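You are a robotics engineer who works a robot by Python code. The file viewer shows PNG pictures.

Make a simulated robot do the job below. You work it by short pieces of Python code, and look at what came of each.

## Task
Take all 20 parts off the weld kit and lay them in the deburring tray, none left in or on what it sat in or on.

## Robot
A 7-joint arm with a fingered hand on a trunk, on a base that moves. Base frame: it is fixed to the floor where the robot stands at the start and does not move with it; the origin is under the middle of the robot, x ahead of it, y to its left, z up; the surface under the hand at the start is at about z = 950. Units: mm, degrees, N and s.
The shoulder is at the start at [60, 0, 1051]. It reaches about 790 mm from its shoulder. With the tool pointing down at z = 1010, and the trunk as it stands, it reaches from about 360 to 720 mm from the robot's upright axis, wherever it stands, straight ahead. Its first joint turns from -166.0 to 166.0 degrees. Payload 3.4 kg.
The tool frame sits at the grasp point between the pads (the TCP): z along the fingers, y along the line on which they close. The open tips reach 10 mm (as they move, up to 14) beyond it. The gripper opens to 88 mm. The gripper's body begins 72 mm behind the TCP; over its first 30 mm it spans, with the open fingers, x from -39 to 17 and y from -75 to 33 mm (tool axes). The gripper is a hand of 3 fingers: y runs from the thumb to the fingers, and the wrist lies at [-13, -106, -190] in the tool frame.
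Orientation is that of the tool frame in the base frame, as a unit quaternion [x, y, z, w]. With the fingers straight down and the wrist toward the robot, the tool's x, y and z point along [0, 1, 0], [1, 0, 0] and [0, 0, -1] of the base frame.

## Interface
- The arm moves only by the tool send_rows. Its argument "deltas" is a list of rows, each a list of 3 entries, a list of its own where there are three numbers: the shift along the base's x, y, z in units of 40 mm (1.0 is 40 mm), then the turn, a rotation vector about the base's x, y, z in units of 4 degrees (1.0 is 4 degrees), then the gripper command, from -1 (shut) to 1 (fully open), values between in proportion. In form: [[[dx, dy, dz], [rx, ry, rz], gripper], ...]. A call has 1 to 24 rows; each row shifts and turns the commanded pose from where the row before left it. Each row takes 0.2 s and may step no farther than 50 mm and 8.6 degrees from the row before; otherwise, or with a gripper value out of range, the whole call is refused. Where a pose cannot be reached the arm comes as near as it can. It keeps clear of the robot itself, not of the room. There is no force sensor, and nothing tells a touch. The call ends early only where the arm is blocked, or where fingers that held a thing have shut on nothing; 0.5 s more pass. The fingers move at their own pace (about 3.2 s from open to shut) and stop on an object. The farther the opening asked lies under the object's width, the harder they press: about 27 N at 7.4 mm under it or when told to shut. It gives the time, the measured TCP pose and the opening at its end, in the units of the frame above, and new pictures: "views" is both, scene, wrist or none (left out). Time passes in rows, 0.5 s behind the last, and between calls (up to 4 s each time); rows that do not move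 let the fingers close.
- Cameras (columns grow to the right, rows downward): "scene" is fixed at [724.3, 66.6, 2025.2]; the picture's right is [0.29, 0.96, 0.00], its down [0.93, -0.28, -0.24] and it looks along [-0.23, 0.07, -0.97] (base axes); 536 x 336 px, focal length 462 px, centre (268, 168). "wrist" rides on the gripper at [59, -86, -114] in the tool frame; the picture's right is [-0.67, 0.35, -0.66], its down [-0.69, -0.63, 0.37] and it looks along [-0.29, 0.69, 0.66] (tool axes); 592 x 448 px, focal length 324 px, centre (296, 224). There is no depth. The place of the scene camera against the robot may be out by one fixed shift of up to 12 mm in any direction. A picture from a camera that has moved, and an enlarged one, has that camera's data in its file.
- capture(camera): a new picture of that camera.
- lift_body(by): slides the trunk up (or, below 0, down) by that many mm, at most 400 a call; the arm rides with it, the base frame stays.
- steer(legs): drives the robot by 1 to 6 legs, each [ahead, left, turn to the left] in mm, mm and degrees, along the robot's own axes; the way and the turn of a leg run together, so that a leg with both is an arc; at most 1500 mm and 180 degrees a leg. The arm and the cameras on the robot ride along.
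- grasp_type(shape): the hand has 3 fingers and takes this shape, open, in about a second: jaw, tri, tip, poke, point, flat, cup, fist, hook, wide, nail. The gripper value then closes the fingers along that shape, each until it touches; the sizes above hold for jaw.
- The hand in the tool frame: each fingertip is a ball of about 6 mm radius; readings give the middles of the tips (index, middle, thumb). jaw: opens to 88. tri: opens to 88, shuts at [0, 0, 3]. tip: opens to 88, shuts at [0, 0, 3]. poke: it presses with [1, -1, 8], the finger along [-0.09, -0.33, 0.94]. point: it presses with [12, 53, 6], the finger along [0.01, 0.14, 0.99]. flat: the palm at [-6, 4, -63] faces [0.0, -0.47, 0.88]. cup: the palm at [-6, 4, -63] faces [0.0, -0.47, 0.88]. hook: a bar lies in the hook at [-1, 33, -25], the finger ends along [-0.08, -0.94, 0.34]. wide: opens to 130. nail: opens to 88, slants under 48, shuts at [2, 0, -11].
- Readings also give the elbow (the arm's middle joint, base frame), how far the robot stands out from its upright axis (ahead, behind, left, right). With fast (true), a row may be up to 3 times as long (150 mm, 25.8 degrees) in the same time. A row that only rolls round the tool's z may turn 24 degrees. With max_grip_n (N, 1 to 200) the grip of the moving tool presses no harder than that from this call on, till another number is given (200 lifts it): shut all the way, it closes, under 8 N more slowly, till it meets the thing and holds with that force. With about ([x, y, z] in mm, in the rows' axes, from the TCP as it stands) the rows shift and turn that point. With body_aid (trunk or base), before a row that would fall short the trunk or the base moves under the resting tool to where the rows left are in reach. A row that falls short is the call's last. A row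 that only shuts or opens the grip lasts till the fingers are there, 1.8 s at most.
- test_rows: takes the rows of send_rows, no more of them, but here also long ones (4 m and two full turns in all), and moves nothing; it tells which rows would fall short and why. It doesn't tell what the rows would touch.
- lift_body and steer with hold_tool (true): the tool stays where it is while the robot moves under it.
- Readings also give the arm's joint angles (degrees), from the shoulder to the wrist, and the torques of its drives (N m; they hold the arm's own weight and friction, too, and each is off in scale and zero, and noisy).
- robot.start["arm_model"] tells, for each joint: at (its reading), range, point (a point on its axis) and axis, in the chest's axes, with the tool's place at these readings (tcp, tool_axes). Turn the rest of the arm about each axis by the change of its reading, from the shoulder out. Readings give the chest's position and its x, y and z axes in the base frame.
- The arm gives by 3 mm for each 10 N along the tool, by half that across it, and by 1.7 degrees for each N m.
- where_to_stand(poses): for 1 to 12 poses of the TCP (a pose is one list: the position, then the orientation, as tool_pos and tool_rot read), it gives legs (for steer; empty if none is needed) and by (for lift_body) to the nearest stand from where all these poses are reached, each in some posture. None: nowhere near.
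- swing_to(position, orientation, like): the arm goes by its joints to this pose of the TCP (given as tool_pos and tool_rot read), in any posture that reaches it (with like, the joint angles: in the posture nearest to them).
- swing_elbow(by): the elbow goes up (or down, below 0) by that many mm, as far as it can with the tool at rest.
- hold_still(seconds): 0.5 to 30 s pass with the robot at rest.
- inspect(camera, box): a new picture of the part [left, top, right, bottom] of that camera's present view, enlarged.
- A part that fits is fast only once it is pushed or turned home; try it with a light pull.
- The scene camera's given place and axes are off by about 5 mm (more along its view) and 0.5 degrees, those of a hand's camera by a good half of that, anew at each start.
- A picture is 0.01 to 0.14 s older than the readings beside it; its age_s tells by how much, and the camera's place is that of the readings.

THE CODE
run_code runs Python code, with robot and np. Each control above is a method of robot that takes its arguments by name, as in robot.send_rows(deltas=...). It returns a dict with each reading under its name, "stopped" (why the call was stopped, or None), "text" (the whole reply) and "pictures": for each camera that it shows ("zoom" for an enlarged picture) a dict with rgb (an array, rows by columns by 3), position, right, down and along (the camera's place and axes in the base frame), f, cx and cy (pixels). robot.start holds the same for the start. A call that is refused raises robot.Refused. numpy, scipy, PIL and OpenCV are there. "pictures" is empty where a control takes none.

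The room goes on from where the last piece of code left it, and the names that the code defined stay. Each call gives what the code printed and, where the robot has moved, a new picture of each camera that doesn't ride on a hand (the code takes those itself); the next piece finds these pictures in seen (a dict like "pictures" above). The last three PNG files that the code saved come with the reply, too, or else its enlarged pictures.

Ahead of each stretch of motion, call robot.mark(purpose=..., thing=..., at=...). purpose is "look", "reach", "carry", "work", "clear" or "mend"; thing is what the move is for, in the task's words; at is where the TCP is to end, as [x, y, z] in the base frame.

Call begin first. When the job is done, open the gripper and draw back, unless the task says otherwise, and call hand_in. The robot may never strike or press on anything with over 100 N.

Request:
begin()

```text
The code runs in /workdir/runs/start0.
t: 0.0
tool_pos: [423.7, -43.4, 1256.9]
tool_rot: [0.707, 0.707, 0.0, 0.0]
width: 87.6
shape: jaw
fingertips: [[4.9, 49.3, 1.3], [-9.0, 50.0, 2.7], [0.1, -50.6, 1.2]]
joint angles: [28.5, -11.7, 12.8, 82.4, 12.2, 73.2, -14.9]
joint torques: [-0.27, -2.78, -0.26, -3.91, 0.13, -0.37, -0.01]
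elbow: [42.6, 17.8, 1312.3]
trunk travel left (down, up): [-524.0, 66.0]
robot x, y, heading: [-3.9, -0.4, 0.1]
stands out: [488.0, 245.0, 237.0, 236.0]
chest position: [-1.3, 0.1, 1050.9]
chest axes: [[1.0, 0.0, 0.0006], [0.0, 1.0, -0.0005], [-0.0006, 0.0005, 1.0]]
at 0 s; pictures: scene
```

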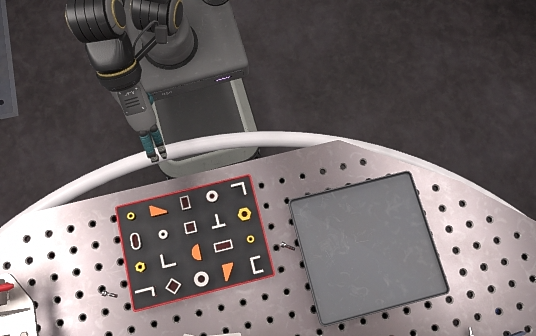

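```python
from PIL import Image
import json
print({k:v for k,v in robot.start.items() if k not in('pictures',)})
def save(p,name): Image.fromarray(np.asarray(p['rgb']).astype('uint8')).save(name)
z=robot.inspect(camera='scene',box=[105,165,285,320])
print(z['text']); z=z['pictures']['zoom']; print({k:v for k,v in z.items() if k!='rgb'}, z['rgb'].shape)
save(z,'a.png')
w=robot.capture(camera='wrist')['pictures']['wrist']; save(w,'w.png');print({k:v for k,v in w.items() if k!='rgb'})
```

```text
{'stopped': None, 'text': 't: 0.0\ntool_pos: [423.7, -43.4, 1256.9]\ntool_rot: [0.707, 0.707, 0.0, 0.0]\nwidth: 87.6\nshape: jaw\nfingertips: [[4.9, 49.3, 1.3], [-9.0, 50.0, 2.7], [0.1, -50.6, 1.2]]\njoint angles: [28.5, -11.7, 12.8, 82.4, 12.2, 73.2, -14.9]\njoint torques: [-0.27, -2.78, -0.26, -3.91, 0.13, -0.37, -0.01]\nelbow: [42.6, 17.8, 1312.3]\ntrunk travel left (down, up): [-524.0, 66.0]\nrobot x, y, heading: [-3.9, -0.4, 0.1]\nstands out: [488.0, 245.0, 237.0, 236.0]\nchest position: [-1.3, 0.1, 1050.9]\nchest axes: [[1.0, 0.0, 0.0006], [0.0, 1.0, -0.0005], [-0.0006, 0.0005, 1.0]]', 't': 0.0, 'tool_pos': [423.7, -43.4, 1256.9], 'tool_rot': [0.707, 0.707, 0.0, 0.0], 'width': 87.6, 'shape': 'jaw', 'fingertips': [[4.9, 49.3, 1.3], [-9.0, 50.0, 2.7], [0.1, -50.6, 1.2]], 'joint angles': [28.5, -11.7, 12.8, 82.4, 12.2, 73.2, -14.9], 'joint torques': [-0.27, -2.78, -0.26, -3.91, 0.13, -0.37, -0.01], 'elbow': [42.6, 17.8, 1312.3], 'trunk travel left (down, up)': [-524.0, 66.0], 'robot x, y, heading': [-3.9, -0.4, 0.1], 'stands out': [488.0, 245.0, 237.0, 236.0], 'chest position': [-1.3, 0.1, 1050.9], 'chest axes': [[1.0, 0.0, 0.0006], [0.0, 1.0, -0.0005], [-0.0006, 0.0005, 1.0]], 'arm_model': {'at': [28.53, -11.72, 12.8, 82.36, 12.15, 73.23, -14.9], 'range': [[-164.0, 164.0], [-84.0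, 118.0], [-147.0, 147.0], [2.0, 147.0], [-164.0, 164.0], [-115.0, 115.0], [-172.0, 172.0]], 'point': [[60.5, -0.5, -153.2], [60.6, -0.5, 0.3], [46.7, 7.0, 76.8], [46.7, 15.6, 262.1], [127.1, -4.4, 326.8], [319.9, -56.4, 395.6], [361.9, -56.4, 339.7]], 'axis': [[-0.0006, 0.0005, -1.0], [0.4776, 0.8786, 0.0002], [-0.1779, 0.0965, 0.9793], [0.2751, 0.9604, -0.0447], [0.9128, -0.2463, 0.3258], [0.2054, 0.9663, 0.1551], [0.6014, 0.0004, -0.799]], 'slides': [False, False, False, False, False, False, False], 'tcp': [425.7, -43.6, 205.8], 'tool_axes': [[0.0, 1.0, 0.0005], [1.0, 0.0, -0.0005], [-0.0005, 0.0005, -1.0]]}}
2.17 times; it has an f, cx and cy of its own
{'position': array([ 724.3,   66.6, 2025.2]), 'right': array([0.2855, 0.9584, 0.    ]), 'down': array([ 0.9313, -0.2775, -0.2361]), 'along': array([-0.2262,  0.0674, -0.9717]), 'f': 1000.6, 'cx': 426.2, 'cy': 6.5, 'age_s': 0.103} (336, 536, 3)
{'position': array([ 337.4,   17.5, 1371.5]), 'right': array([ 0.3493, -0.6703,  0.6547]), 'down': array([-0.6302, -0.6851, -0.3653]), 'along': array([ 0.6935, -0.285 , -0.6617]), 'f': 323.5, 'cx': 296.0, 'cy': 224.0, 'age_s': 0.043}
at 0 s; pictures: a.png, w.png
```

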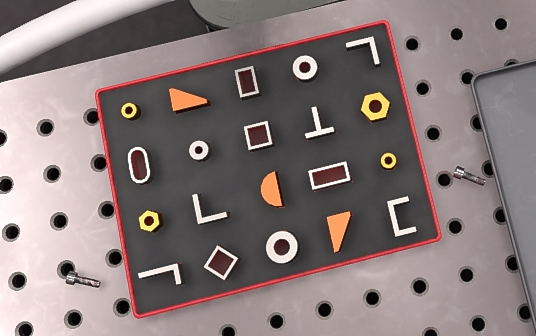

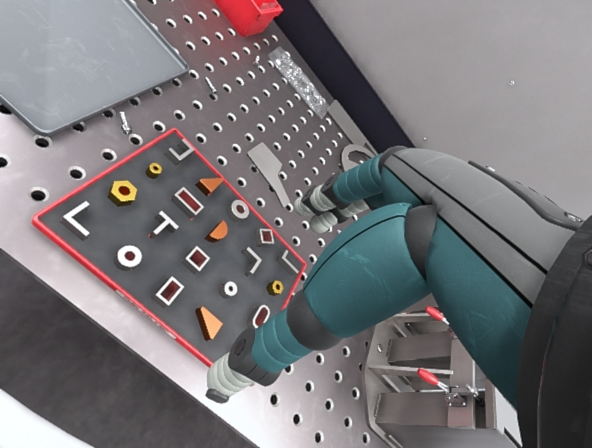

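```python
Z={}
def zoom(cam,box,name=None):
    z=robot.inspect(camera=cam,box=box)['pictures']['zoom']
    if name: save(z,name)
    return z
S0=robot.capture(camera='scene')['pictures']['scene']
W0=w
# mosaic of scene at 6x
def mosaic(cam,box,k=6,base=None):
    base=base or robot.capture(camera=cam)['pictures'][cam]
    H,Wd=base['rgb'].shape[:2]
    tw,th=Wd/k,H/k
    l,t,r,b=box
    out=np.zeros((int((b-t)*k),int((r-l)*k),3),np.uint8)
    import cv2
    F=base['f']*k; CX=(base['cx']-l)*k; CY=(base['cy']-t)*k
    y=t
    while y<b:
        x=l
        while x<r:
            x0=min(x,Wd-tw); y0=min(y,H-th)
            z=zoom(cam,[int(x0),int(y0),int(np.ceil(x0+tw)),int(np.ceil(y0+th))])
            s=F/z['f']
            M=np.array([[s,0,CX-z['cx']*s+ (s-1)*0.5],[0,s,CY-z['cy']*s+(s-1)*0.5]])
            im=cv2.warpAffine(z['rgb'].astype('uint8'),M,(out.shape[1],out.shape[0]))
            m=cv2.warpAffine(np.ones(z['rgb'].shape[:2],np.uint8)*255,M,(out.shape[1],out.shape[0]))==255
            out[m]=im[m]
            x+=tw-3
        y+=th-3
    d=dict(base); d.update(rgb=out,f=F,cx=CX,cy=CY)
    return d
SM=mosaic('scene',[108,168,282,318],6,S0); save(SM,'sm.png')
WM=mosaic('wrist',[25,120,315,375],4,W0); save(WM,'wm.png')
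```

```text
at 0 s; pictures: sm.png, wm.png
```

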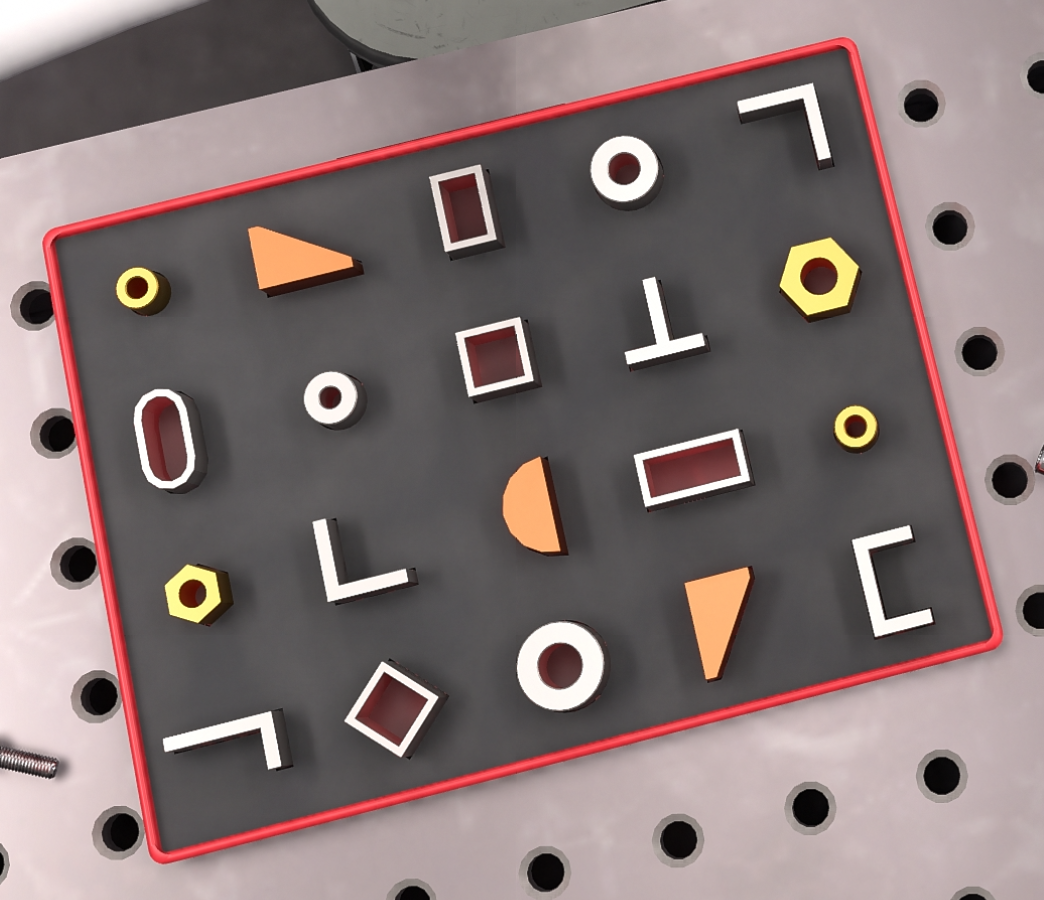

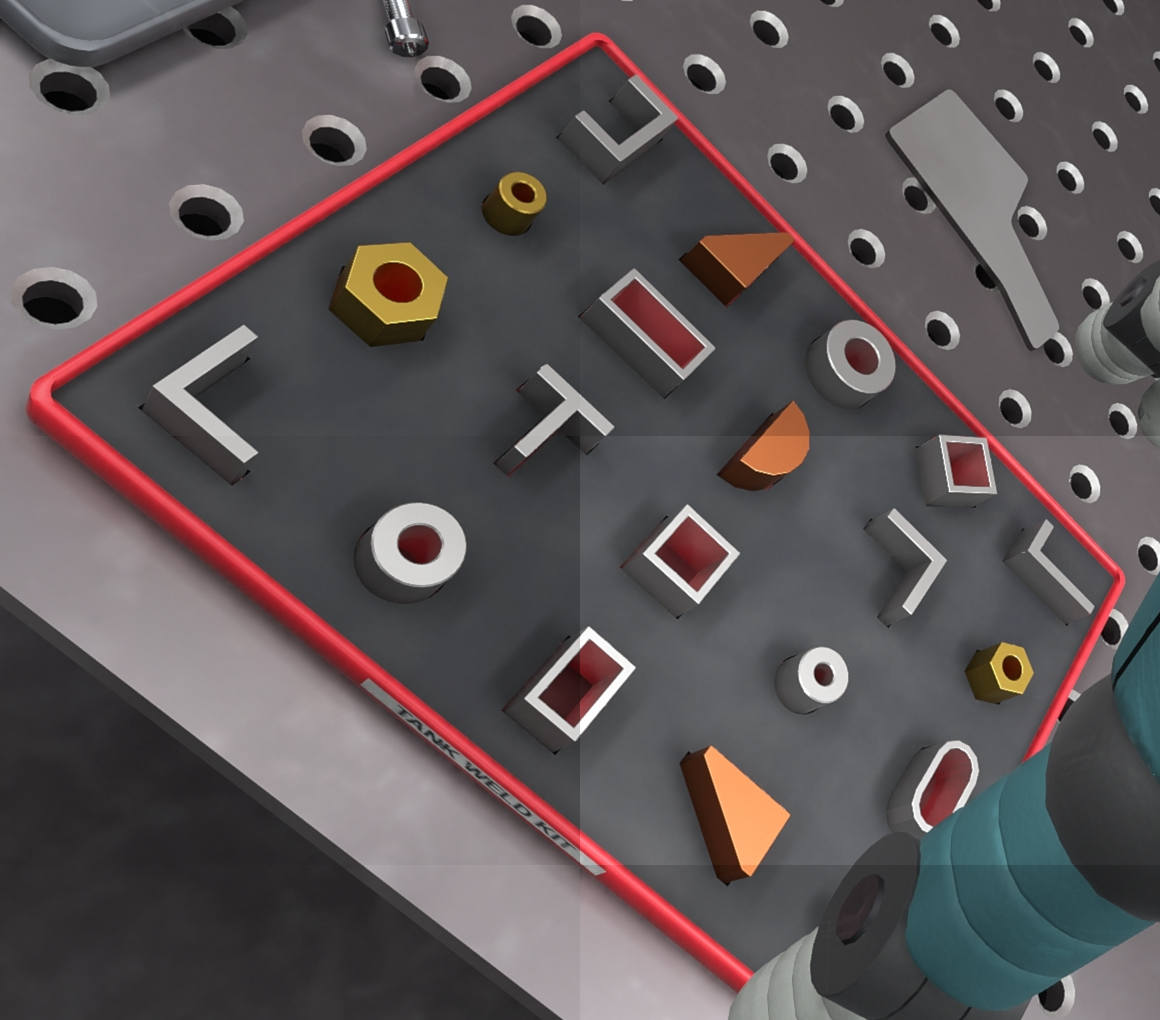

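```python
def ray(p,u,v):
    d=np.array(p['along'])+np.array(p['right'])*(u-p['cx'])/p['f']+np.array(p['down'])*(v-p['cy'])/p['f']
    return np.array(p['position'],float),d/np.linalg.norm(d)
def onz(p,u,v,z):
    o,d=ray(p,u,v); return o+d*(z-o[2])/d[2]
def proj(p,X):
    d=np.array(X,float)-p['position']; a=d@p['along']
    return np.stack([p['cx']+p['f']*(d@p['right'])/a,p['cy']+p['f']*(d@p['down'])/a],-1)
def tri(*obs):
    A=np.zeros((3,3));b=np.zeros(3);R=[]
    for p,(u,v) in obs:
        o,d=ray(p,u,v);M=np.eye(3)-np.outer(d,d);A+=M;b+=M@o;R.append((o,M))
    X=np.linalg.solve(A,b)
    return X,[M@(X-o) for o,M in R]
np.set_printoptions(precision=1,suppress=True,linewidth=150)
C={'hexB':((819,276),(398,282)),'ring':((624,168),(419,545)),'br':((855,426),(523,191)),'ringB':((560,665),(862,356)),'ringS':((330,397),(823,674)),'hexS':((192,593),(1011,667)),'Lc':((812,85),(153,387)),
'sq1':((521,318),(643,553)),'sq2':((456,333),(697,604)),'sq3':((467,398),(739,554)),'sq4':((533,382),(688,505)),
'kit1':((850,43),(40,388)),'kit2':((997,640),(598,37)),'kit3':((158,857),(1121,577)),
'hole1':((921,103),(54,298)),'hole2':((950,227),(206,211)),'hole3':((980,351),(334,139)),'hole4':((1010,479),(442,78)),
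'h5':((941,775),(704,74)),'h6':((810,807),(786,162)),'h7':((678,839),(866,247)),'h8':((545,871),(941,329)),
'sqbase':((542,386),(688,520)),'wedgebase':((363,272),(681,762)),'Lbase':((833,165),(250,358))}
for k,(a,b) in C.items():
    X,r=tri((SM,a),(WM,b)); print(k,X,r[0])
T=mosaic('scene',[270,155,470,335],4,S0); save(T,'t.png')
```

```text
hexB [567.8  65.5 984.2] [-1.7  8.3  0.2]
ring [507.7   5.7 983.2] [-0.8  8.5 -0.4]
br [625.7  63.5 983.4] [-1.6  8.9  0. ]
ringB [680.3 -63.6 980.5] [ 0.5  9.5 -1.3]
ringS [ 562.3 -122.1  978.6] [ 1.8  9.1 -2. ]
hexS [ 618.7 -187.6  977.8] [ 2.7  9.3 -2.6]
Lc [495.9  82.5 985.9] [-2.3  7.8  0.6]
sq1 [552.7 -46.2 980.5] [ 0.3  8.8 -1.1]
sq2 [551.5 -71.  979.5] [ 0.8  9.  -1.4]
sq3 [576.4 -72.6 979.4] [ 0.8  9.4 -1.5]
sq4 [577.3 -47.7 980.4] [ 0.3  9.  -1.1]
kit1 [481.8 100.7 976.4] [-2.5  7.1  0.7]
kit2 [715.   92.4 968.6] [-1.9  9.3  0.2]
kit3 [ 706.2 -223.6  964.9] [ 2.9  9.5 -2.7]
hole1 [509.  121.3 960.2] [-2.7  7.3  0.9]
hole2 [559.1 119.  958.1] [-2.6  8.1  0.7]
hole3 [608.7 116.7 957.3] [-2.4  8.3  0.6]
hole4 [658.6 114.2 956.1] [-2.3  8.8  0.5]
h5 [756.4  59.  954.2] [-1.4  9.7 -0.2]
h6 [754.1   9.5 953.9] [-0.7 10.2 -0.7]
h7 [751.9 -40.4 953.8] [ 0.  10.2 -1.1]
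h8 [749.6 -90.5 952.9] [ 0.8 10.3 -1.6]
sqbase [578.3 -49.1 971.1] [ 0.3  5.9 -0.7]
wedgebase [ 515.5 -103.   957.9] [ 1.4  8.7 -1.7]
Lbase [526.   79.3 968.7] [-1.3  5.3  0.3]
at 0 s; pictures: t.png
```

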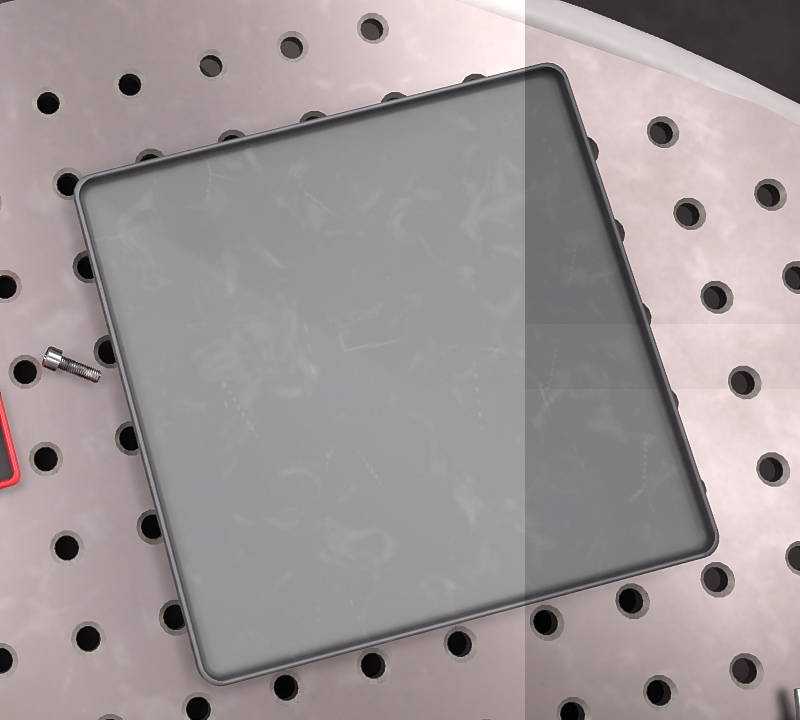

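```python
B=mosaic('scene',[40,0,340,200],3,S0); save(B,'b.png')
F=mosaic('wrist',[0,0,592,448],2,W0); save(F,'f.png')
for uv in [(78,180),(562,62),(722,550),(205,690)]: print(onz(T,*uv,965))
print(robot.where_to_stand(poses=[[500,-190,975,.707,.707,0,0],[690,-190,975,.707,.707,0,0],[500,80,975,.707,.707,0,0],[790,400,975,.707,.707,0,0],[790,190,975,.707,.707,0,0],[580,400,975,.707,.707,0,0]])['text'])
```

```text
[565.1 166.2 965. ]
[579.4 460.8 965. ]
[865.5 447.  965. ]
[853.7 149.2 965. ]
legs: [[300.0, 75.0, 0.0], [0.0, 0.0, 30.0]]
by: -200.0
at 0 s; pictures: scene, b.png, f.png
```

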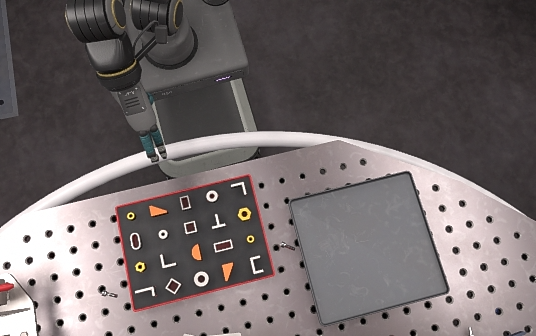

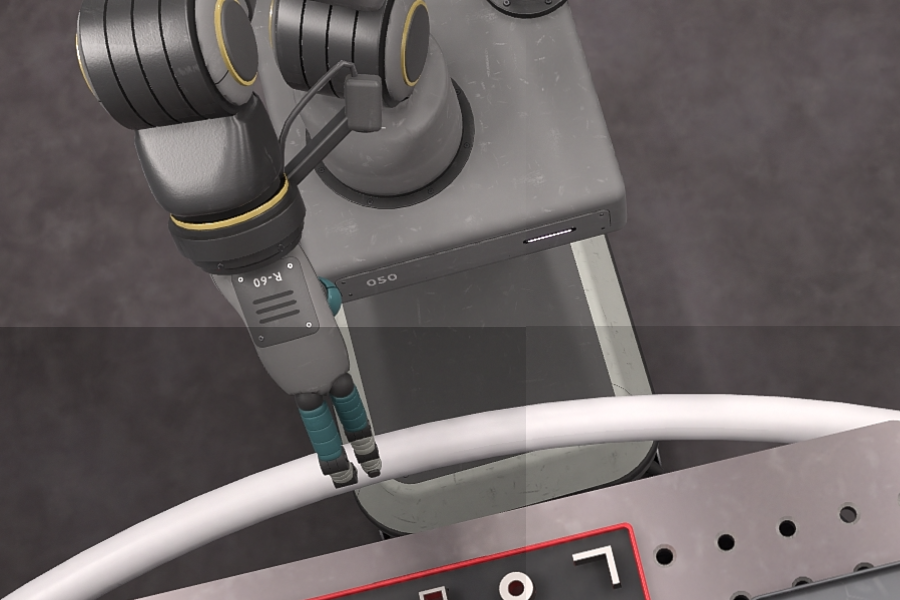

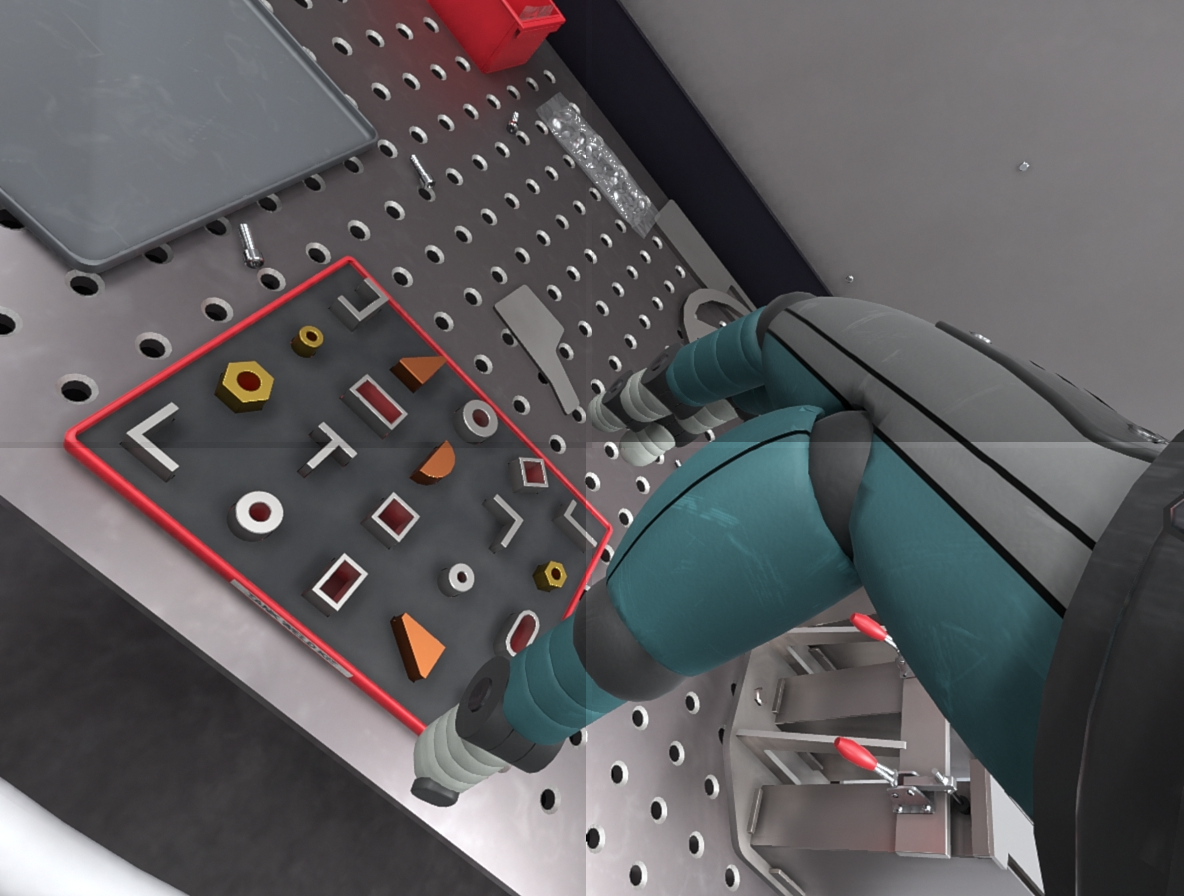

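```python
import cv2
from scipy.spatial.transform import Rotation as Rot
from scipy.optimize import least_squares
def rect(p,z,x0,x1,y0,y1,s=3):
    # picture: right = +y, down = +x
    xs=x0+(np.arange(int((x1-x0)*s))+.5)/s; ys=y0+(np.arange(int((y1-y0)*s))+.5)/s
    X,Y=np.meshgrid(xs,ys,indexing='ij')
    uv=proj(p,np.stack([X,Y,np.full_like(X,z)],-1)).astype('float32')-0.5
    return cv2.remap(np.ascontiguousarray(p['rgb']).astype('uint8'),uv[...,0],uv[...,1],cv2.INTER_LINEAR)
SF=mosaic('scene',[0,130,536,336],4,S0)
WF=mosaic('wrist',[0,0,400,448],3,W0)
a=rect(SF,950,440,900,-340,300,1.5); b=rect(WF,950,440,900,-340,300,1.5)
Image.fromarray(np.vstack([a,b])).save('r.png')
```

```text
at 0 s; pictures: r.png
```

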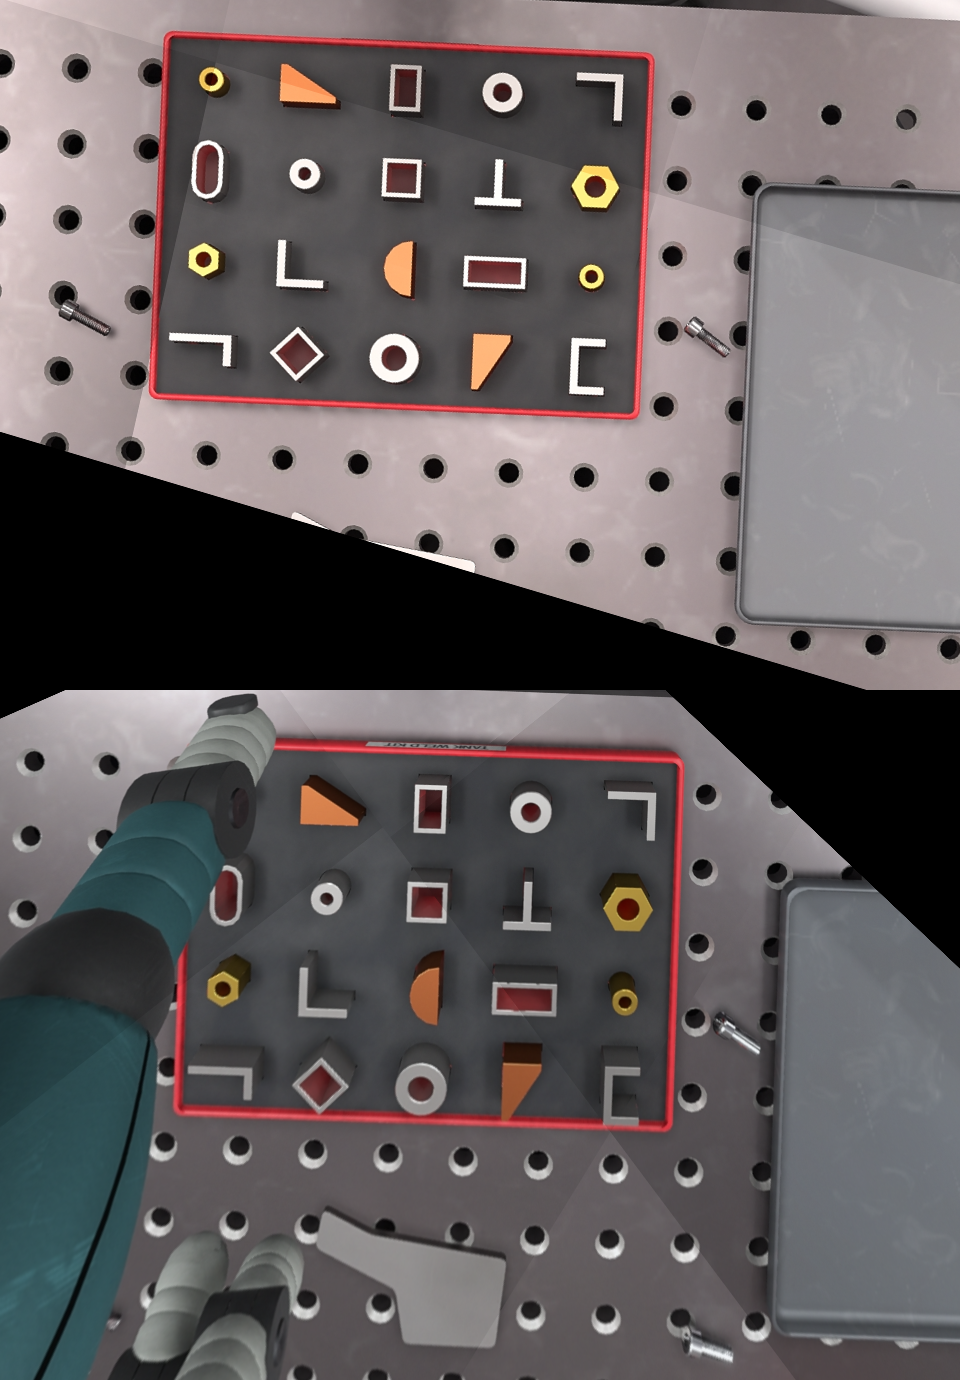

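```python
from scipy.ndimage import map_coordinates, gaussian_filter
def hole_fit(p,c,z,rs=(9.5,12.01),win=4):
    s=5; h=18
    im=rect(p,z,c[0]-h,c[0]+h,c[1]-h,c[1]+h,s).astype(float).mean(2)
    if (im==0).mean()>0.5: return None
    im=gaussian_filter(im,1.2); gx,gy=np.gradient(im)
    th=np.linspace(0,2*np.pi,72,endpoint=False); ct,st=np.cos(th),np.sin(th)
    def sc(dx,dy,r):
        X=((h+dx)[...,None]+r*ct)*s-.5; Y=((h+dy)[...,None]+r*st)*s-.5
        g=map_coordinates(gx,[X,Y],order=1)*ct+map_coordinates(gy,[X,Y],order=1)*st
        return np.sqrt(np.minimum(np.abs(g),12)).mean(-1)
    d=np.arange(-win,win+.01,.4); DX,DY=np.meshgrid(d,d,indexing='ij'); best=(-1,)
    for r in np.arange(rs[0],rs[1],.25):
        v=sc(DX,DY,r); i=np.unravel_index(v.argmax(),v.shape)
        if v[i]>best[0]: best=(v[i],DX[i],DY[i],r)
    d=np.arange(-.4,.41,.08); DX,DY=np.meshgrid(d+best[1],d+best[2],indexing='ij')
    v=sc(DX,DY,best[3]); i=np.unravel_index(v.argmax(),v.shape)
    return np.array([c[0]+DX[i],c[1]+DY[i],z]),best[3],v[i]
def gridpt(o,ang,i,j):
    a=np.radians(ang); return np.array([o[0]+50*(i*np.cos(a)-j*np.sin(a)),o[1]+50*(i*np.sin(a)+j*np.cos(a)),o[2]])
oS=[440+105/1.5,-340+681/1.5,950]; oW=[440+(795-690)/1.5,-340+706/1.5,950]
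for nm,p,o,an in(('S',SF,oS,-3.3),('W',WF,oW,-2.8)):
    for i,j in [(0,0),(1,0),(2,0),(3,0),(4,0),(5,0),(5,-2),(5,-4),(5,-6),(0,-8),(1,-9)]:
        c=gridpt(o,an,i,j); r=hole_fit(p,c,950); print(nm,i,j,c[:2],r[0][:2],r[1],round(r[2],2))
```

```text
S 0 0 [510. 114.] [510.  114.4] 9.75 2.22
S 1 0 [559.9 111.1] [560.3 111.4] 9.75 2.46
S 2 0 [609.8 108.2] [610.6 108.5] 9.75 2.67
S 3 0 [659.8 105.4] [660.8 105.5] 9.75 2.87
S 4 0 [709.7 102.5] [711.  102.6] 9.75 2.75
S 5 0 [759.6  99.6] [761.3  99.7] 9.75 2.17
S 5 -2 [753.8  -0.2] [755.3  -0.9] 9.75 2.97
S 5 -4 [ 748.1 -100.1] [ 749.5 -101.6] 9.75 2.45
S 5 -6 [ 742.3 -199.9] [ 743.7 -202.6] 9.75 2.53
S 0 -8 [ 487.  -285.3] [ 485.4 -289. ] 9.75 3.46
S 1 -9 [ 534.  -338.1] [ 532.6 -342.5] 9.75 3.46
W 0 0 [510.  130.7] [510.9 131.5] 9.75 1.99
W 1 0 [559.9 128.2] [561.1 129. ] 9.75 2.6
W 2 0 [609.9 125.8] [611.2 126.6] 9.75 2.83
W 3 0 [659.8 123.3] [661.8 124.1] 9.5 2.83
W 4 0 [709.8 120.9] [711.8 121.7] 9.5 3.07
W 5 0 [759.7 118.5] [762.1 119.3] 9.5 3.06
W 5 -2 [754.8  18.6] [757.3  19.1] 9.5 3.06
W 5 -4 [749.9 -81.3] [752.  -81.5] 9.75 3.03
W 5 -6 [ 745.  -181.2] [ 747.  -181.8] 9.75 3.03
W 0 -8 [ 490.5 -268.9] [ 491.  -269.4] 9.5 1.99
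W 1 -9 [ 538.  -321.2] [ 538.9 -322. ] 9.5 2.38
at 0 s; pictures: none, as the robot has not moved
```

```python
def Rcam(p):
    M=np.stack([p['right'],p['down'],p['along']],1); return Rot.from_matrix(M).as_matrix()
def pnp(p,o,ang,verbose=True,win=4):
    P=[];U=[]
    H,Wd=p['rgb'].shape[:2]
    for i in range(0,10):
        for j in range(-10,9):
            if i<=4 and -7<=j<=-1: continue
            if 1<=i<=6 and 1<=j<=7: continue
            c=gridpt(o,ang,i,j)
            if (c-p['position'])@p['along']<20: continue
            uv=proj(p,c+np.array([[12,12,0],[12,-12,0],[-12,12,0],[-12,-12,0]]))
            if uv.min()<0 or uv[:,0].max()>Wd or uv[:,1].max()>H: continue
            d=c-p['position']
            if -d[2]/np.linalg.norm(d)<0.42: continue
            r=hole_fit(p,c,o[2],(9.5,9.8),win)
            if r is None or r[2]<2.0: continue
            P.append([50*i,50*j,0]);U.append((proj(p,r[0])-[p['cx'],p['cy']])/p['f'])
    P=np.array(P,float);U=np.array(U)
    if len(P)<5: return None
    Rt=Rot.from_euler('z',ang,degrees=True).as_matrix()
    x0=np.r_[Rt.T@(p['position']-np.array(o)),Rot.from_matrix(Rt.T@Rcam(p)).as_rotvec()]
    def res(x,P,U):
        d=(P-x[:3])@Rot.from_rotvec(x[3:]).as_matrix(); return ((d[:,:2]/d[:,2:]-U)*d[:,2:]).ravel()
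    x=least_squares(res,x0,args=(P,U),loss='cauchy',f_scale=0.3,x_scale=[1,1,1,.002,.002,.002]).x
    e=np.linalg.norm(res(x,P,U).reshape(-1,2),axis=1); k=e<0.5
    x=least_squares(res,x,args=(P[k],U[k]),x_scale=[1,1,1,.002,.002,.002]).x
    if verbose: print('holes',len(P),k.sum(),'rms',res(x,P[k],U[k]).std().round(3))
    return dict(t=x[:3],R=Rot.from_rotvec(x[3:]).as_matrix(),P=P[k],U=U[k])
def withpose(p,t,R):
    d=dict(p); d.update(position=np.array(t),right=R[:,0],down=R[:,1],along=R[:,2]); return d
def tablepose(p,c):
    R=Rcam(p)@c['R'].T; return p['position']-R@c['t'],Rot.from_matrix(R).as_rotvec(degrees=True)
cS=pnp(SF,[510,114.4,950],-3.35,win=5); cW=pnp(WF,[510.9,131.5,950],-2.8)
np.set_printoptions(precision=2)
print(tablepose(SF,cS),tablepose(WF,cW))
SMt=withpose(SM,cS['t'],cS['R']); WMt=withpose(WM,cW['t'],cW['R'])
for k,(a,b) in C.items():
    X,r=tri((SMt,a),(WMt,b)); print(k,X,r[0])
```

```text
holes 46 45 rms 0.104
holes 50 48 rms 0.094
(array([511.44, 114.05, 957.23]), array([-0.6 ,  0.08, -3.35])) (array([510.4 , 131.12, 951.68]), array([-0.  , -0.04, -2.84]))
hexB [ 61.43 -53.62  27.58] [-0.01  0.05  0.  ]
ring [   4.13 -116.94   26.95] [-0.    0.03 -0.  ]
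br [119.29 -52.59  27.88] [-0.05  0.23  0.  ]
ringB [ 179.14 -176.56   27.67] [ 0.    0.01 -0.  ]
ringS [  64.25 -240.7    27.29] [ 0.04  0.24 -0.05]
hexS [ 123.26 -302.18   27.41] [ 0.12  0.45 -0.12]
Lc [-11.35 -40.08  26.46] [-0.07  0.22  0.02]
sq1 [  51.35 -166.16   26.8 ] [ 0.   -0.05  0.01]
sq2 [  51.32 -190.86   26.6 ] [ 0.    0.07 -0.01]
sq3 [  76.11 -191.08   26.51] [ 0.02  0.4  -0.06]
sq4 [  75.9  -166.33   26.89] [-0.    0.02 -0.  ]
kit1 [-26.52 -22.31  15.68] [ 0.04 -0.1  -0.01]
kit2 [206.82 -18.77  13.82] [-0.06  0.22  0.01]
kit3 [ 211.89 -333.16   14.17] [ 0.06  0.21 -0.06]
hole1 [-0.24  0.01 -0.13] [ 0.01 -0.01 -0.  ]
hole2 [50.13  0.17 -0.36] [-0.1   0.26  0.03]
hole3 [99.82  0.23  0.21] [-0.03  0.08  0.01]
hole4 [149.73   0.26   0.01] [-0.06  0.21  0.01]
h5 [249.52 -50.04  -0.07] [-0.04  0.19 -0.  ]
h6 [249.5  -99.63   0.11] [-0.04  0.41 -0.02]
h7 [ 249.43 -149.54    0.66] [-0.01  0.3  -0.03]
h8 [ 249.29 -199.38    0.27] [ 0.02  0.4  -0.06]
sqbase [  76.89 -167.59   18.05] [-0.04 -3.19  0.36]
wedgebase [  16.89 -224.32    6.09] [-0.02 -0.16  0.03]
Lbase [ 18.86 -41.85  10.76] [ 0.77 -2.71 -0.16]
at 0 s; pictures: none, as the robot has not moved
```

```python
def zunder(p,top,base,zt=27):
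    X=onz(p,*top,zt); zs=np.arange(-5,27,.1)
    uv=proj(p,np.stack([np.full_like(zs,X[0]),np.full_like(zs,X[1]),zs],-1)); e=np.linalg.norm(uv-base,axis=1)
    return zs[e.argmin()].round(1),e.min().round(1)
for t,b in [((697,604),(678,617)),((575,741),(556,752)),((686,379),(669,397)),((744,286),(727,305)),((621,161),(604,181)),((909,616),(888,627)),((388,322),(373,347))]: print(zunder(WMt,t,b))
RX0,RX1,RY0,RY1,RS=-35,220,-345,-10,4
top=rect(SMt,27,RX0,RX1,RY0,RY1,RS)
m=((top[...,0]>185)&(top[...,1]>135)).astype('uint8')
m=cv2.morphologyEx(m,cv2.MORPH_OPEN,np.ones((3,3),np.uint8))
cs,_=cv2.findContours(m,cv2.RETR_CCOMP,cv2.CHAIN_APPROX_NONE)
parts={}
vis=top.copy()
for c,h in zip(cs,_[0]):
    if h[3]>=0 or cv2.contourArea(c)<100*16: continue
    pts=np.stack([RX0+(c[:,0,1]+.5)/RS,RY0+(c[:,0,0]+.5)/RS],1)
    cen=(pts.min(0)+pts.max(0))/2
    if not(-15<cen[0]<200 and -325<cen[1]<-30) or np.ptp(pts,axis=0).max()>60: continue
    r=int(round((cen[0]-5)/58)); cc=int(round((cen[1]+303)/62.5))
    parts[(r,cc)]=pts
    cv2.drawContours(vis,[c],-1,(0,255,0),1); cv2.putText(vis,f'{r},{cc}',tuple(int(v) for v in c[:,0].min(0)-[10,8]),0,.7,(0,255,255),2)
for k in sorted(parts):
    p=parts[k]; ap=cv2.approxPolyDP(p.astype('float32'),0.8,True)[:,0]
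    print(k,(p.min(0)+p.max(0))/2,np.ptp(p,axis=0), np.round(ap.astype(float),1).tolist() if len(ap)<=8 else '')
Image.fromarray(vis).save('top.png')
Tt=withpose(T,cS['t'],cS['R']); Ft=withpose(F,cW['t'],cW['R'])
print(tri((Tt,(82,182)),(Ft,(88,264))),tri((Tt,(209,679)),(Ft,(375,137))))
for uv in [(82,182),(558,68),(714,548),(209,679)]: print(onz(Tt,*uv,15))
z=zoom('wrist',[0,20,200,170],'z.png')
```

```text
(np.float64(12.2), np.float64(1.6))
(np.float64(11.7), np.float64(1.3))
(np.float64(11.9), np.float64(2.7))
(np.float64(11.7), np.float64(2.8))
(np.float64(11.8), np.float64(0.1))
(np.float64(12.4), np.float64(1.1))
(np.float64(8.9), np.float64(2.5))
(0, 0) [   7.25 -304.25] [14.75 15.25] [[-0.1, -305.9], [3.4, -310.9], [9.6, -311.6], [13.9, -308.1], [14.6, -302.6], [11.9, -298.4], [6.9, -296.6], [1.6, -299.4]]
(0, 1) [   6.5 -242. ] [23.25 35.75] [[-4.9, -259.9], [18.1, -259.4], [17.6, -224.1], [14.4, -224.1], [-4.4, -254.6]]
(0, 2) [   5.38 -179.62] [29.5 20. ] [[-9.4, -170.1], [-9.1, -189.6], [20.1, -188.9], [19.6, -169.6]]
(0, 3) [   4.25 -116.88] [24.75 25.  ] 
(0, 4) [  3.12 -54.5 ] [29.5  29.75] [[-10.9, -69.4], [-6.9, -69.4], [-7.1, -44.9], [17.6, -44.1], [17.6, -39.6], [-11.6, -40.1]]
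(1, 0) [  65.25 -303.5 ] [37.25 19.75] 
(1, 1) [  64.38 -240.88] [19.  19.5] 
(1, 2) [  63.38 -178.5 ] [24.5  24.75] [[51.1, -166.6], [51.6, -190.9], [75.6, -190.4], [75.1, -166.1]]
(1, 3) [  62.62 -115.88] [29.5 29.5] [[47.9, -118.6], [72.6, -118.4], [72.9, -130.4], [77.1, -130.6], [77.1, -101.4], [72.6, -101.4], [72.1, -113.9], [47.9, -114.1]]
(1, 4) [ 61.5  -53.62] [26.25 30.  ] [[48.4, -61.1], [61.1, -68.6], [74.6, -61.1], [74.4, -45.9], [60.4, -38.9], [48.4, -46.1]]
(2, 0) [ 123.38 -302.5 ] [21.   18.75] [[112.9, -303.1], [118.4, -311.9], [128.4, -311.9], [133.9, -302.1], [128.6, -293.4], [118.1, -293.4]]
(2, 1) [ 122.62 -240.12] [29.5 30. ] [[108.1, -255.1], [137.4, -254.9], [136.9, -225.1], [132.6, -225.1], [132.9, -249.9], [108.1, -250.6]]
(2, 2) [ 121.25 -177.5 ] [34.75 17.75] 
(2, 3) [ 120.38 -115.25] [20.   39.75] [[110.6, -95.6], [111.1, -134.9], [130.4, -134.6], [129.9, -95.4]]
(2, 4) [119.5 -52.5] [14.75 15.25] [[112.1, -54.4], [115.9, -59.4], [121.1, -60.1], [126.4, -55.9], [126.9, -51.4], [123.6, -46.4], [118.1, -45.1], [113.1, -48.6]]
(3, 0) [ 181.12 -301.62] [19.5 40. ] [[190.6, -281.6], [171.4, -282.1], [172.1, -321.4], [176.4, -321.1], [175.9, -286.6], [190.9, -286.1]]
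(3, 1) [ 180.38 -239.12] [34. 34.] [[163.4, -239.9], [181.1, -256.1], [197.4, -238.6], [179.9, -222.1]]
(3, 2) [ 179.38 -176.5 ] [31.   31.25] 
(3, 3) [ 178.38 -114.5 ] [35.5  23.25] [[160.6, -103.1], [161.1, -126.1], [196.1, -125.6], [195.6, -121.6], [164.6, -102.9]]
(3, 4) [177.62 -51.88] [36. 22.] 
(array([53.33, 55.47, 11.88]), [array([ 0.6 , -1.25, -0.21]), array([-0.6 ,  1.25,  0.21])]) (array([334.25,  58.74,  10.47]), [array([-0.08,  0.27,  0.02]), array([ 0.08, -0.27, -0.02])])
[53.18 56.44 15.  ]
[ 50.95 345.31  15.  ]
[331.5 347.8  15. ]
[333.81  58.02  15.  ]
at 0 s; pictures: top.png, z.png
```

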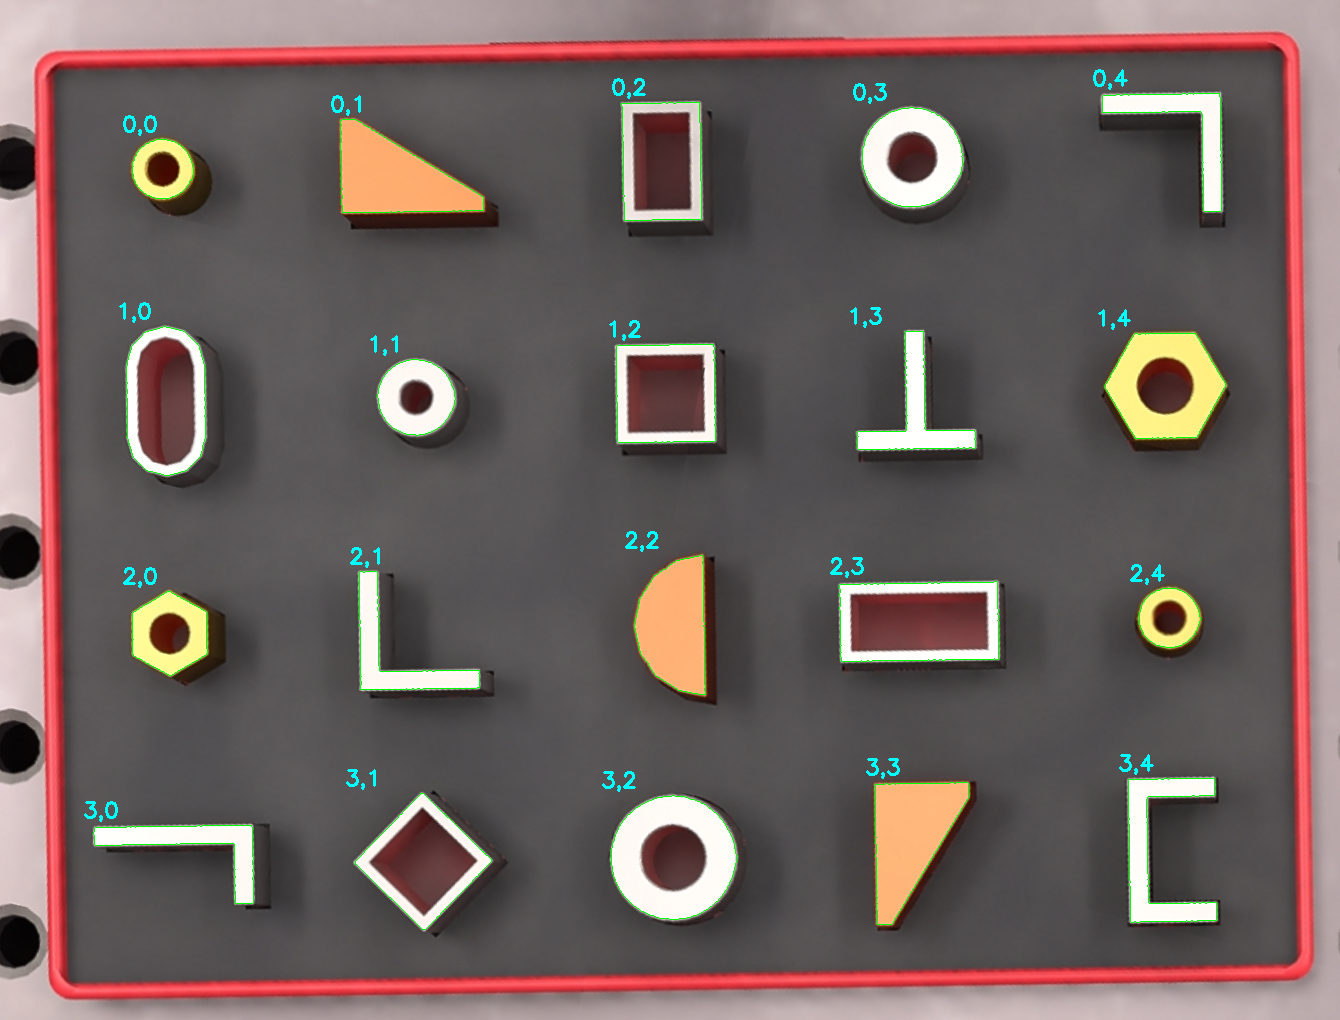

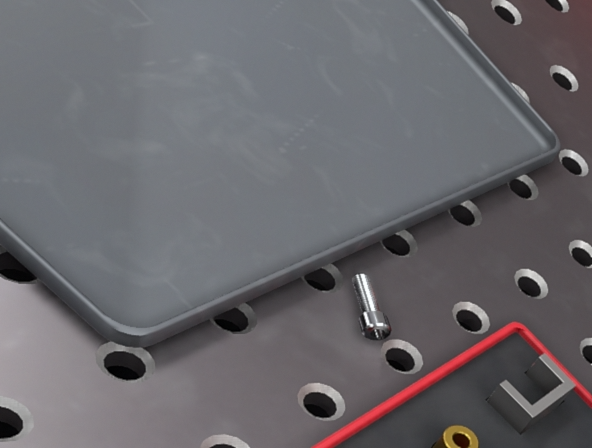

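```python
TO=np.array([510.4,131.1,951.0]); TA=-2.84
def t2b(p):
    return TO+Rot.from_euler('z',TA,degrees=True).apply(np.array(p,float))
R0=Rot.from_quat([0.70710678,0.70710678,0,0])
def Ryaw(y): return Rot.from_euler('z',y,degrees=True)*R0
cur=robot.start
def test(p,yaw,off=(0,0,0)):
    d=(np.array(p)-off-np.array(cur['tool_pos']))/40
    rv=(Ryaw(yaw)*Rot.from_quat(cur['tool_rot']).inv()).as_rotvec(degrees=True)/4
    return robot.test_rows(deltas=[[d.tolist(),rv.tolist(),0]])['text']
off=(144,130,0)
for p,y in [((3,-42,26),88),((4,-117,26),0),((7,-304,26),0),((181,-302,26),0),((121,-177,26),88),((178,-114,26),70),((180,-239,26),-47),((262,308,26),0),((262,308,75),0),((262,308,75),25),((204,308,75),0),((262,200,75),0),((150,92,75),88),((204,92,75),88)]:
    print(p,y,t2b(p).round(),test(t2b(p),y,off)[:300])
```

```text
(3, -42, 26) 88 [511.  89. 977.] every row is in reach
fingertips at the last pose, as now bent (base frame): [[365.0, 9.0, 975.0], [379.0, 9.0, 974.0], [367.0, -91.0, 976.0]]
(4, -117, 26) 0 [509.  14. 977.] every row is in reach
fingertips at the last pose, as now bent (base frame): [[415.0, -111.0, 975.0], [416.0, -125.0, 974.0], [316.0, -116.0, 976.0]]
(7, -304, 26) 0 [ 502. -173.  977.] every row is in reach
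fingertips at the last pose, as now bent (base frame): [[409.0, -297.0, 975.0], [410.0, -311.0, 974.0], [310.0, -302.0, 976.0]]
(181, -302, 26) 0 [ 676. -179.  977.] every row is in reach
fingertips at the last pose, as now bent (base frame): [[582.0, -304.0, 975.0], [583.0, -318.0, 974.0], [483.0, -309.0, 976.0]]
(121, -177, 26) 88 [622. -52. 977.] every row is in reach
fingertips at the last pose, as now bent (base frame): [[476.0, -132.0, 975.0], [490.0, -132.0, 974.0], [478.0, -231.0, 976.0]]
(178, -114, 26) 70 [683.   8. 977.] every row is in reach
fingertips at the last pose, as now bent (base frame): [[552.0, -73.0, 975.0], [565.0, -77.0, 974.0], [523.0, -168.0, 976.0]]
(180, -239, 26) -47 [ 678. -117.  977.] every row is in reach
fingertips at the last pose, as now bent (base frame): [[573.0, -279.0, 975.0], [563.0, -289.0, 974.0], [501.0, -210.0, 976.0]]
(262, 308, 26) 0 [787. 426. 977.] every row is in reach
fingertips at the last pose, as now bent (base frame): [[694.0, 301.0, 975.0], [695.0, 287.0, 974.0], [595.0, 296.0, 976.0]]
(262, 308, 75) 0 [ 787.  426. 1026.] would fall short: row 1 (row 1: the arm is stretched; short by 8.0 mm and 0.0 degrees; the last pose is in reach with the trunk moved by 50.0 mm; with body_aid the robot looks for a place from which the rows are in reach)
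fingertips at the last pose, as now bent (base frame): [[694.0, 301.0, 1024.0]
(262, 308, 75) 25 [ 787.  426. 1026.] every row is in reach
fingertips at the last pose, as now bent (base frame): [[687.0, 321.0, 1024.0], [694.0, 309.0, 1023.0], [599.0, 275.0, 1025.0]]
(204, 308, 75) 0 [ 729.  429. 1026.] every row is in reach
fingertips at the last pose, as now bent (base frame): [[636.0, 304.0, 1024.0], [637.0, 290.0, 1023.0], [537.0, 299.0, 1025.0]]
(262, 200, 75) 0 [ 782.  318. 1026.] every row is in reach
fingertips at the last pose, as now bent (base frame): [[688.0, 193.0, 1024.0], [689.0, 179.0, 1023.0], [589.0, 188.0, 1025.0]]
(150, 92, 75) 88 [ 665.  216. 1026.] every row is in reach
fingertips at the last pose, as now bent (base frame): [[519.0, 135.0, 1024.0], [533.0, 136.0, 1023.0], [520.0, 36.0, 1025.0]]
(204, 92, 75) 88 [ 719.  213. 1026.] every row is in reach
fingertips at the last pose, as now bent (base frame): [[573.0, 132.0, 1024.0], [587.0, 133.0, 1023.0], [574.0, 33.0, 1025.0]]
at 0 s; pictures: scene
```

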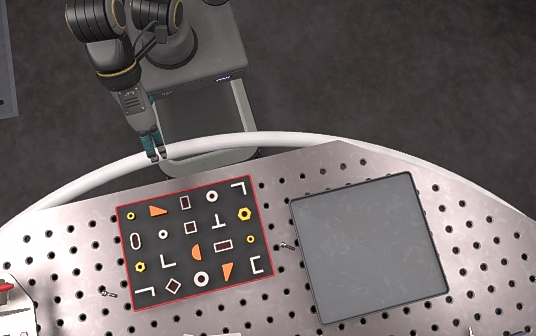

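```python
Rt=Rot.from_euler('z',TA,degrees=True).as_matrix()
def sceneB(p): return withpose(p,TO+Rot.from_euler('z',TA,degrees=True).apply(cS['t']),Rot.from_euler('z',TA,degrees=True).as_matrix()@cS['R'])
Bb=sceneB(B)
for z in (850,880,910,940):
    print(z,'scene ring near edge',[onz(Bb,*uv,z)[:2].round() for uv in [(200,497),(300,457),(400,429),(500,406),(650,394)]],'wrist',[onz(F,*uv,z)[:2].round() for uv in [(2,778),(100,845),(190,893)]])
for z in (880,897,910): print('trunk front',[onz(Bb,*uv,z)[:2].round() for uv in [(340,277),(620,203)]], onz(Bb,385,135,z))
```

```text
850 scene ring near edge [array([ 330., -236.]), array([ 318., -146.]), array([317., -56.]), array([321.,  34.]), array([346., 164.])] wrist [array([357.,   9.]), array([353., -56.]), array([ 354., -117.])]
880 scene ring near edge [array([ 340., -228.]), array([ 329., -140.]), array([328., -53.]), array([331.,  35.]), array([356., 162.])] wrist [array([356.,  10.]), array([352., -52.]), array([ 353., -109.])]
910 scene ring near edge [array([ 350., -220.]), array([ 339., -134.]), array([338., -49.]), array([341.,  36.]), array([366., 159.])] wrist [array([354.,  10.]), array([351., -48.]), array([ 352., -101.])]
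940 scene ring near edge [array([ 360., -212.]), array([ 349., -129.]), array([348., -46.]), array([352.,  37.]), array([375., 157.])] wrist [array([353.,  11.]), array([350., -44.]), array([351., -94.])]
trunk front [array([177., -71.]), array([176., 185.])] [ 54.04  -1.77 880.  ]
trunk front [array([185., -69.]), array([184., 183.])] [ 64.01  -0.63 897.  ]
trunk front [array([192., -67.]), array([190., 182.])] [ 71.64   0.24 910.  ]
at 0 s; pictures: none, as the robot has not moved
```

```python
views=[]
def addview(p,c,r): views.append(dict(p={k:v for k,v in p.items() if k!='rgb'},c=c,pos=np.array(r['tool_pos']),rot=np.array(r['tool_rot'])))
addview(WF,cW,robot.start)
robot.mark(purpose='reach',thing='parts on the weld kit',at=[539,107,1257])
cur=robot.steer(legs=[[115,150,0]]); print(cur['text'])
W1=mosaic('wrist',[0,0,592,448],2); save(W1,'w.png')
c1=pnp(W1,TO,TA,win=6); print(tablepose(W1,c1)); addview(W1,c1,cur)
```

```text
t: 1.8
tool_pos: [541.8, 113.2, 1256.3]
tool_rot: [0.707, 0.707, 0.0, 0.001]
width: 87.5
shape: jaw
fingertips: [[4.9, 49.3, 1.3], [-9.0, 50.0, 2.7], [0.1, -50.6, 1.2]]
joint angles: [28.5, -11.8, 12.8, 82.4, 12.1, 73.2, -14.9]
joint torques: [-0.19, -2.89, -0.37, -3.88, 0.12, -0.34, -0.03]
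elbow: [163.5, 170.8, 1311.8]
trunk travel left (down, up): [-524.0, 66.0]
robot x, y, heading: [119.2, 156.7, -0.1]
stands out: [488.0, 251.0, 252.0, 252.0]
chest position: [116.8, 156.4, 1050.5]
chest axes: [[1.0, 0.0, 0.0005], [0.0, 1.0, -0.0006], [-0.0005, 0.0006, 1.0]]
holes 54 52 rms 0.128
(array([514.43, 130.39, 952.65]), array([-0.11, -0.06, -2.92]))
at 2 s; pictures: scene, w.png
```

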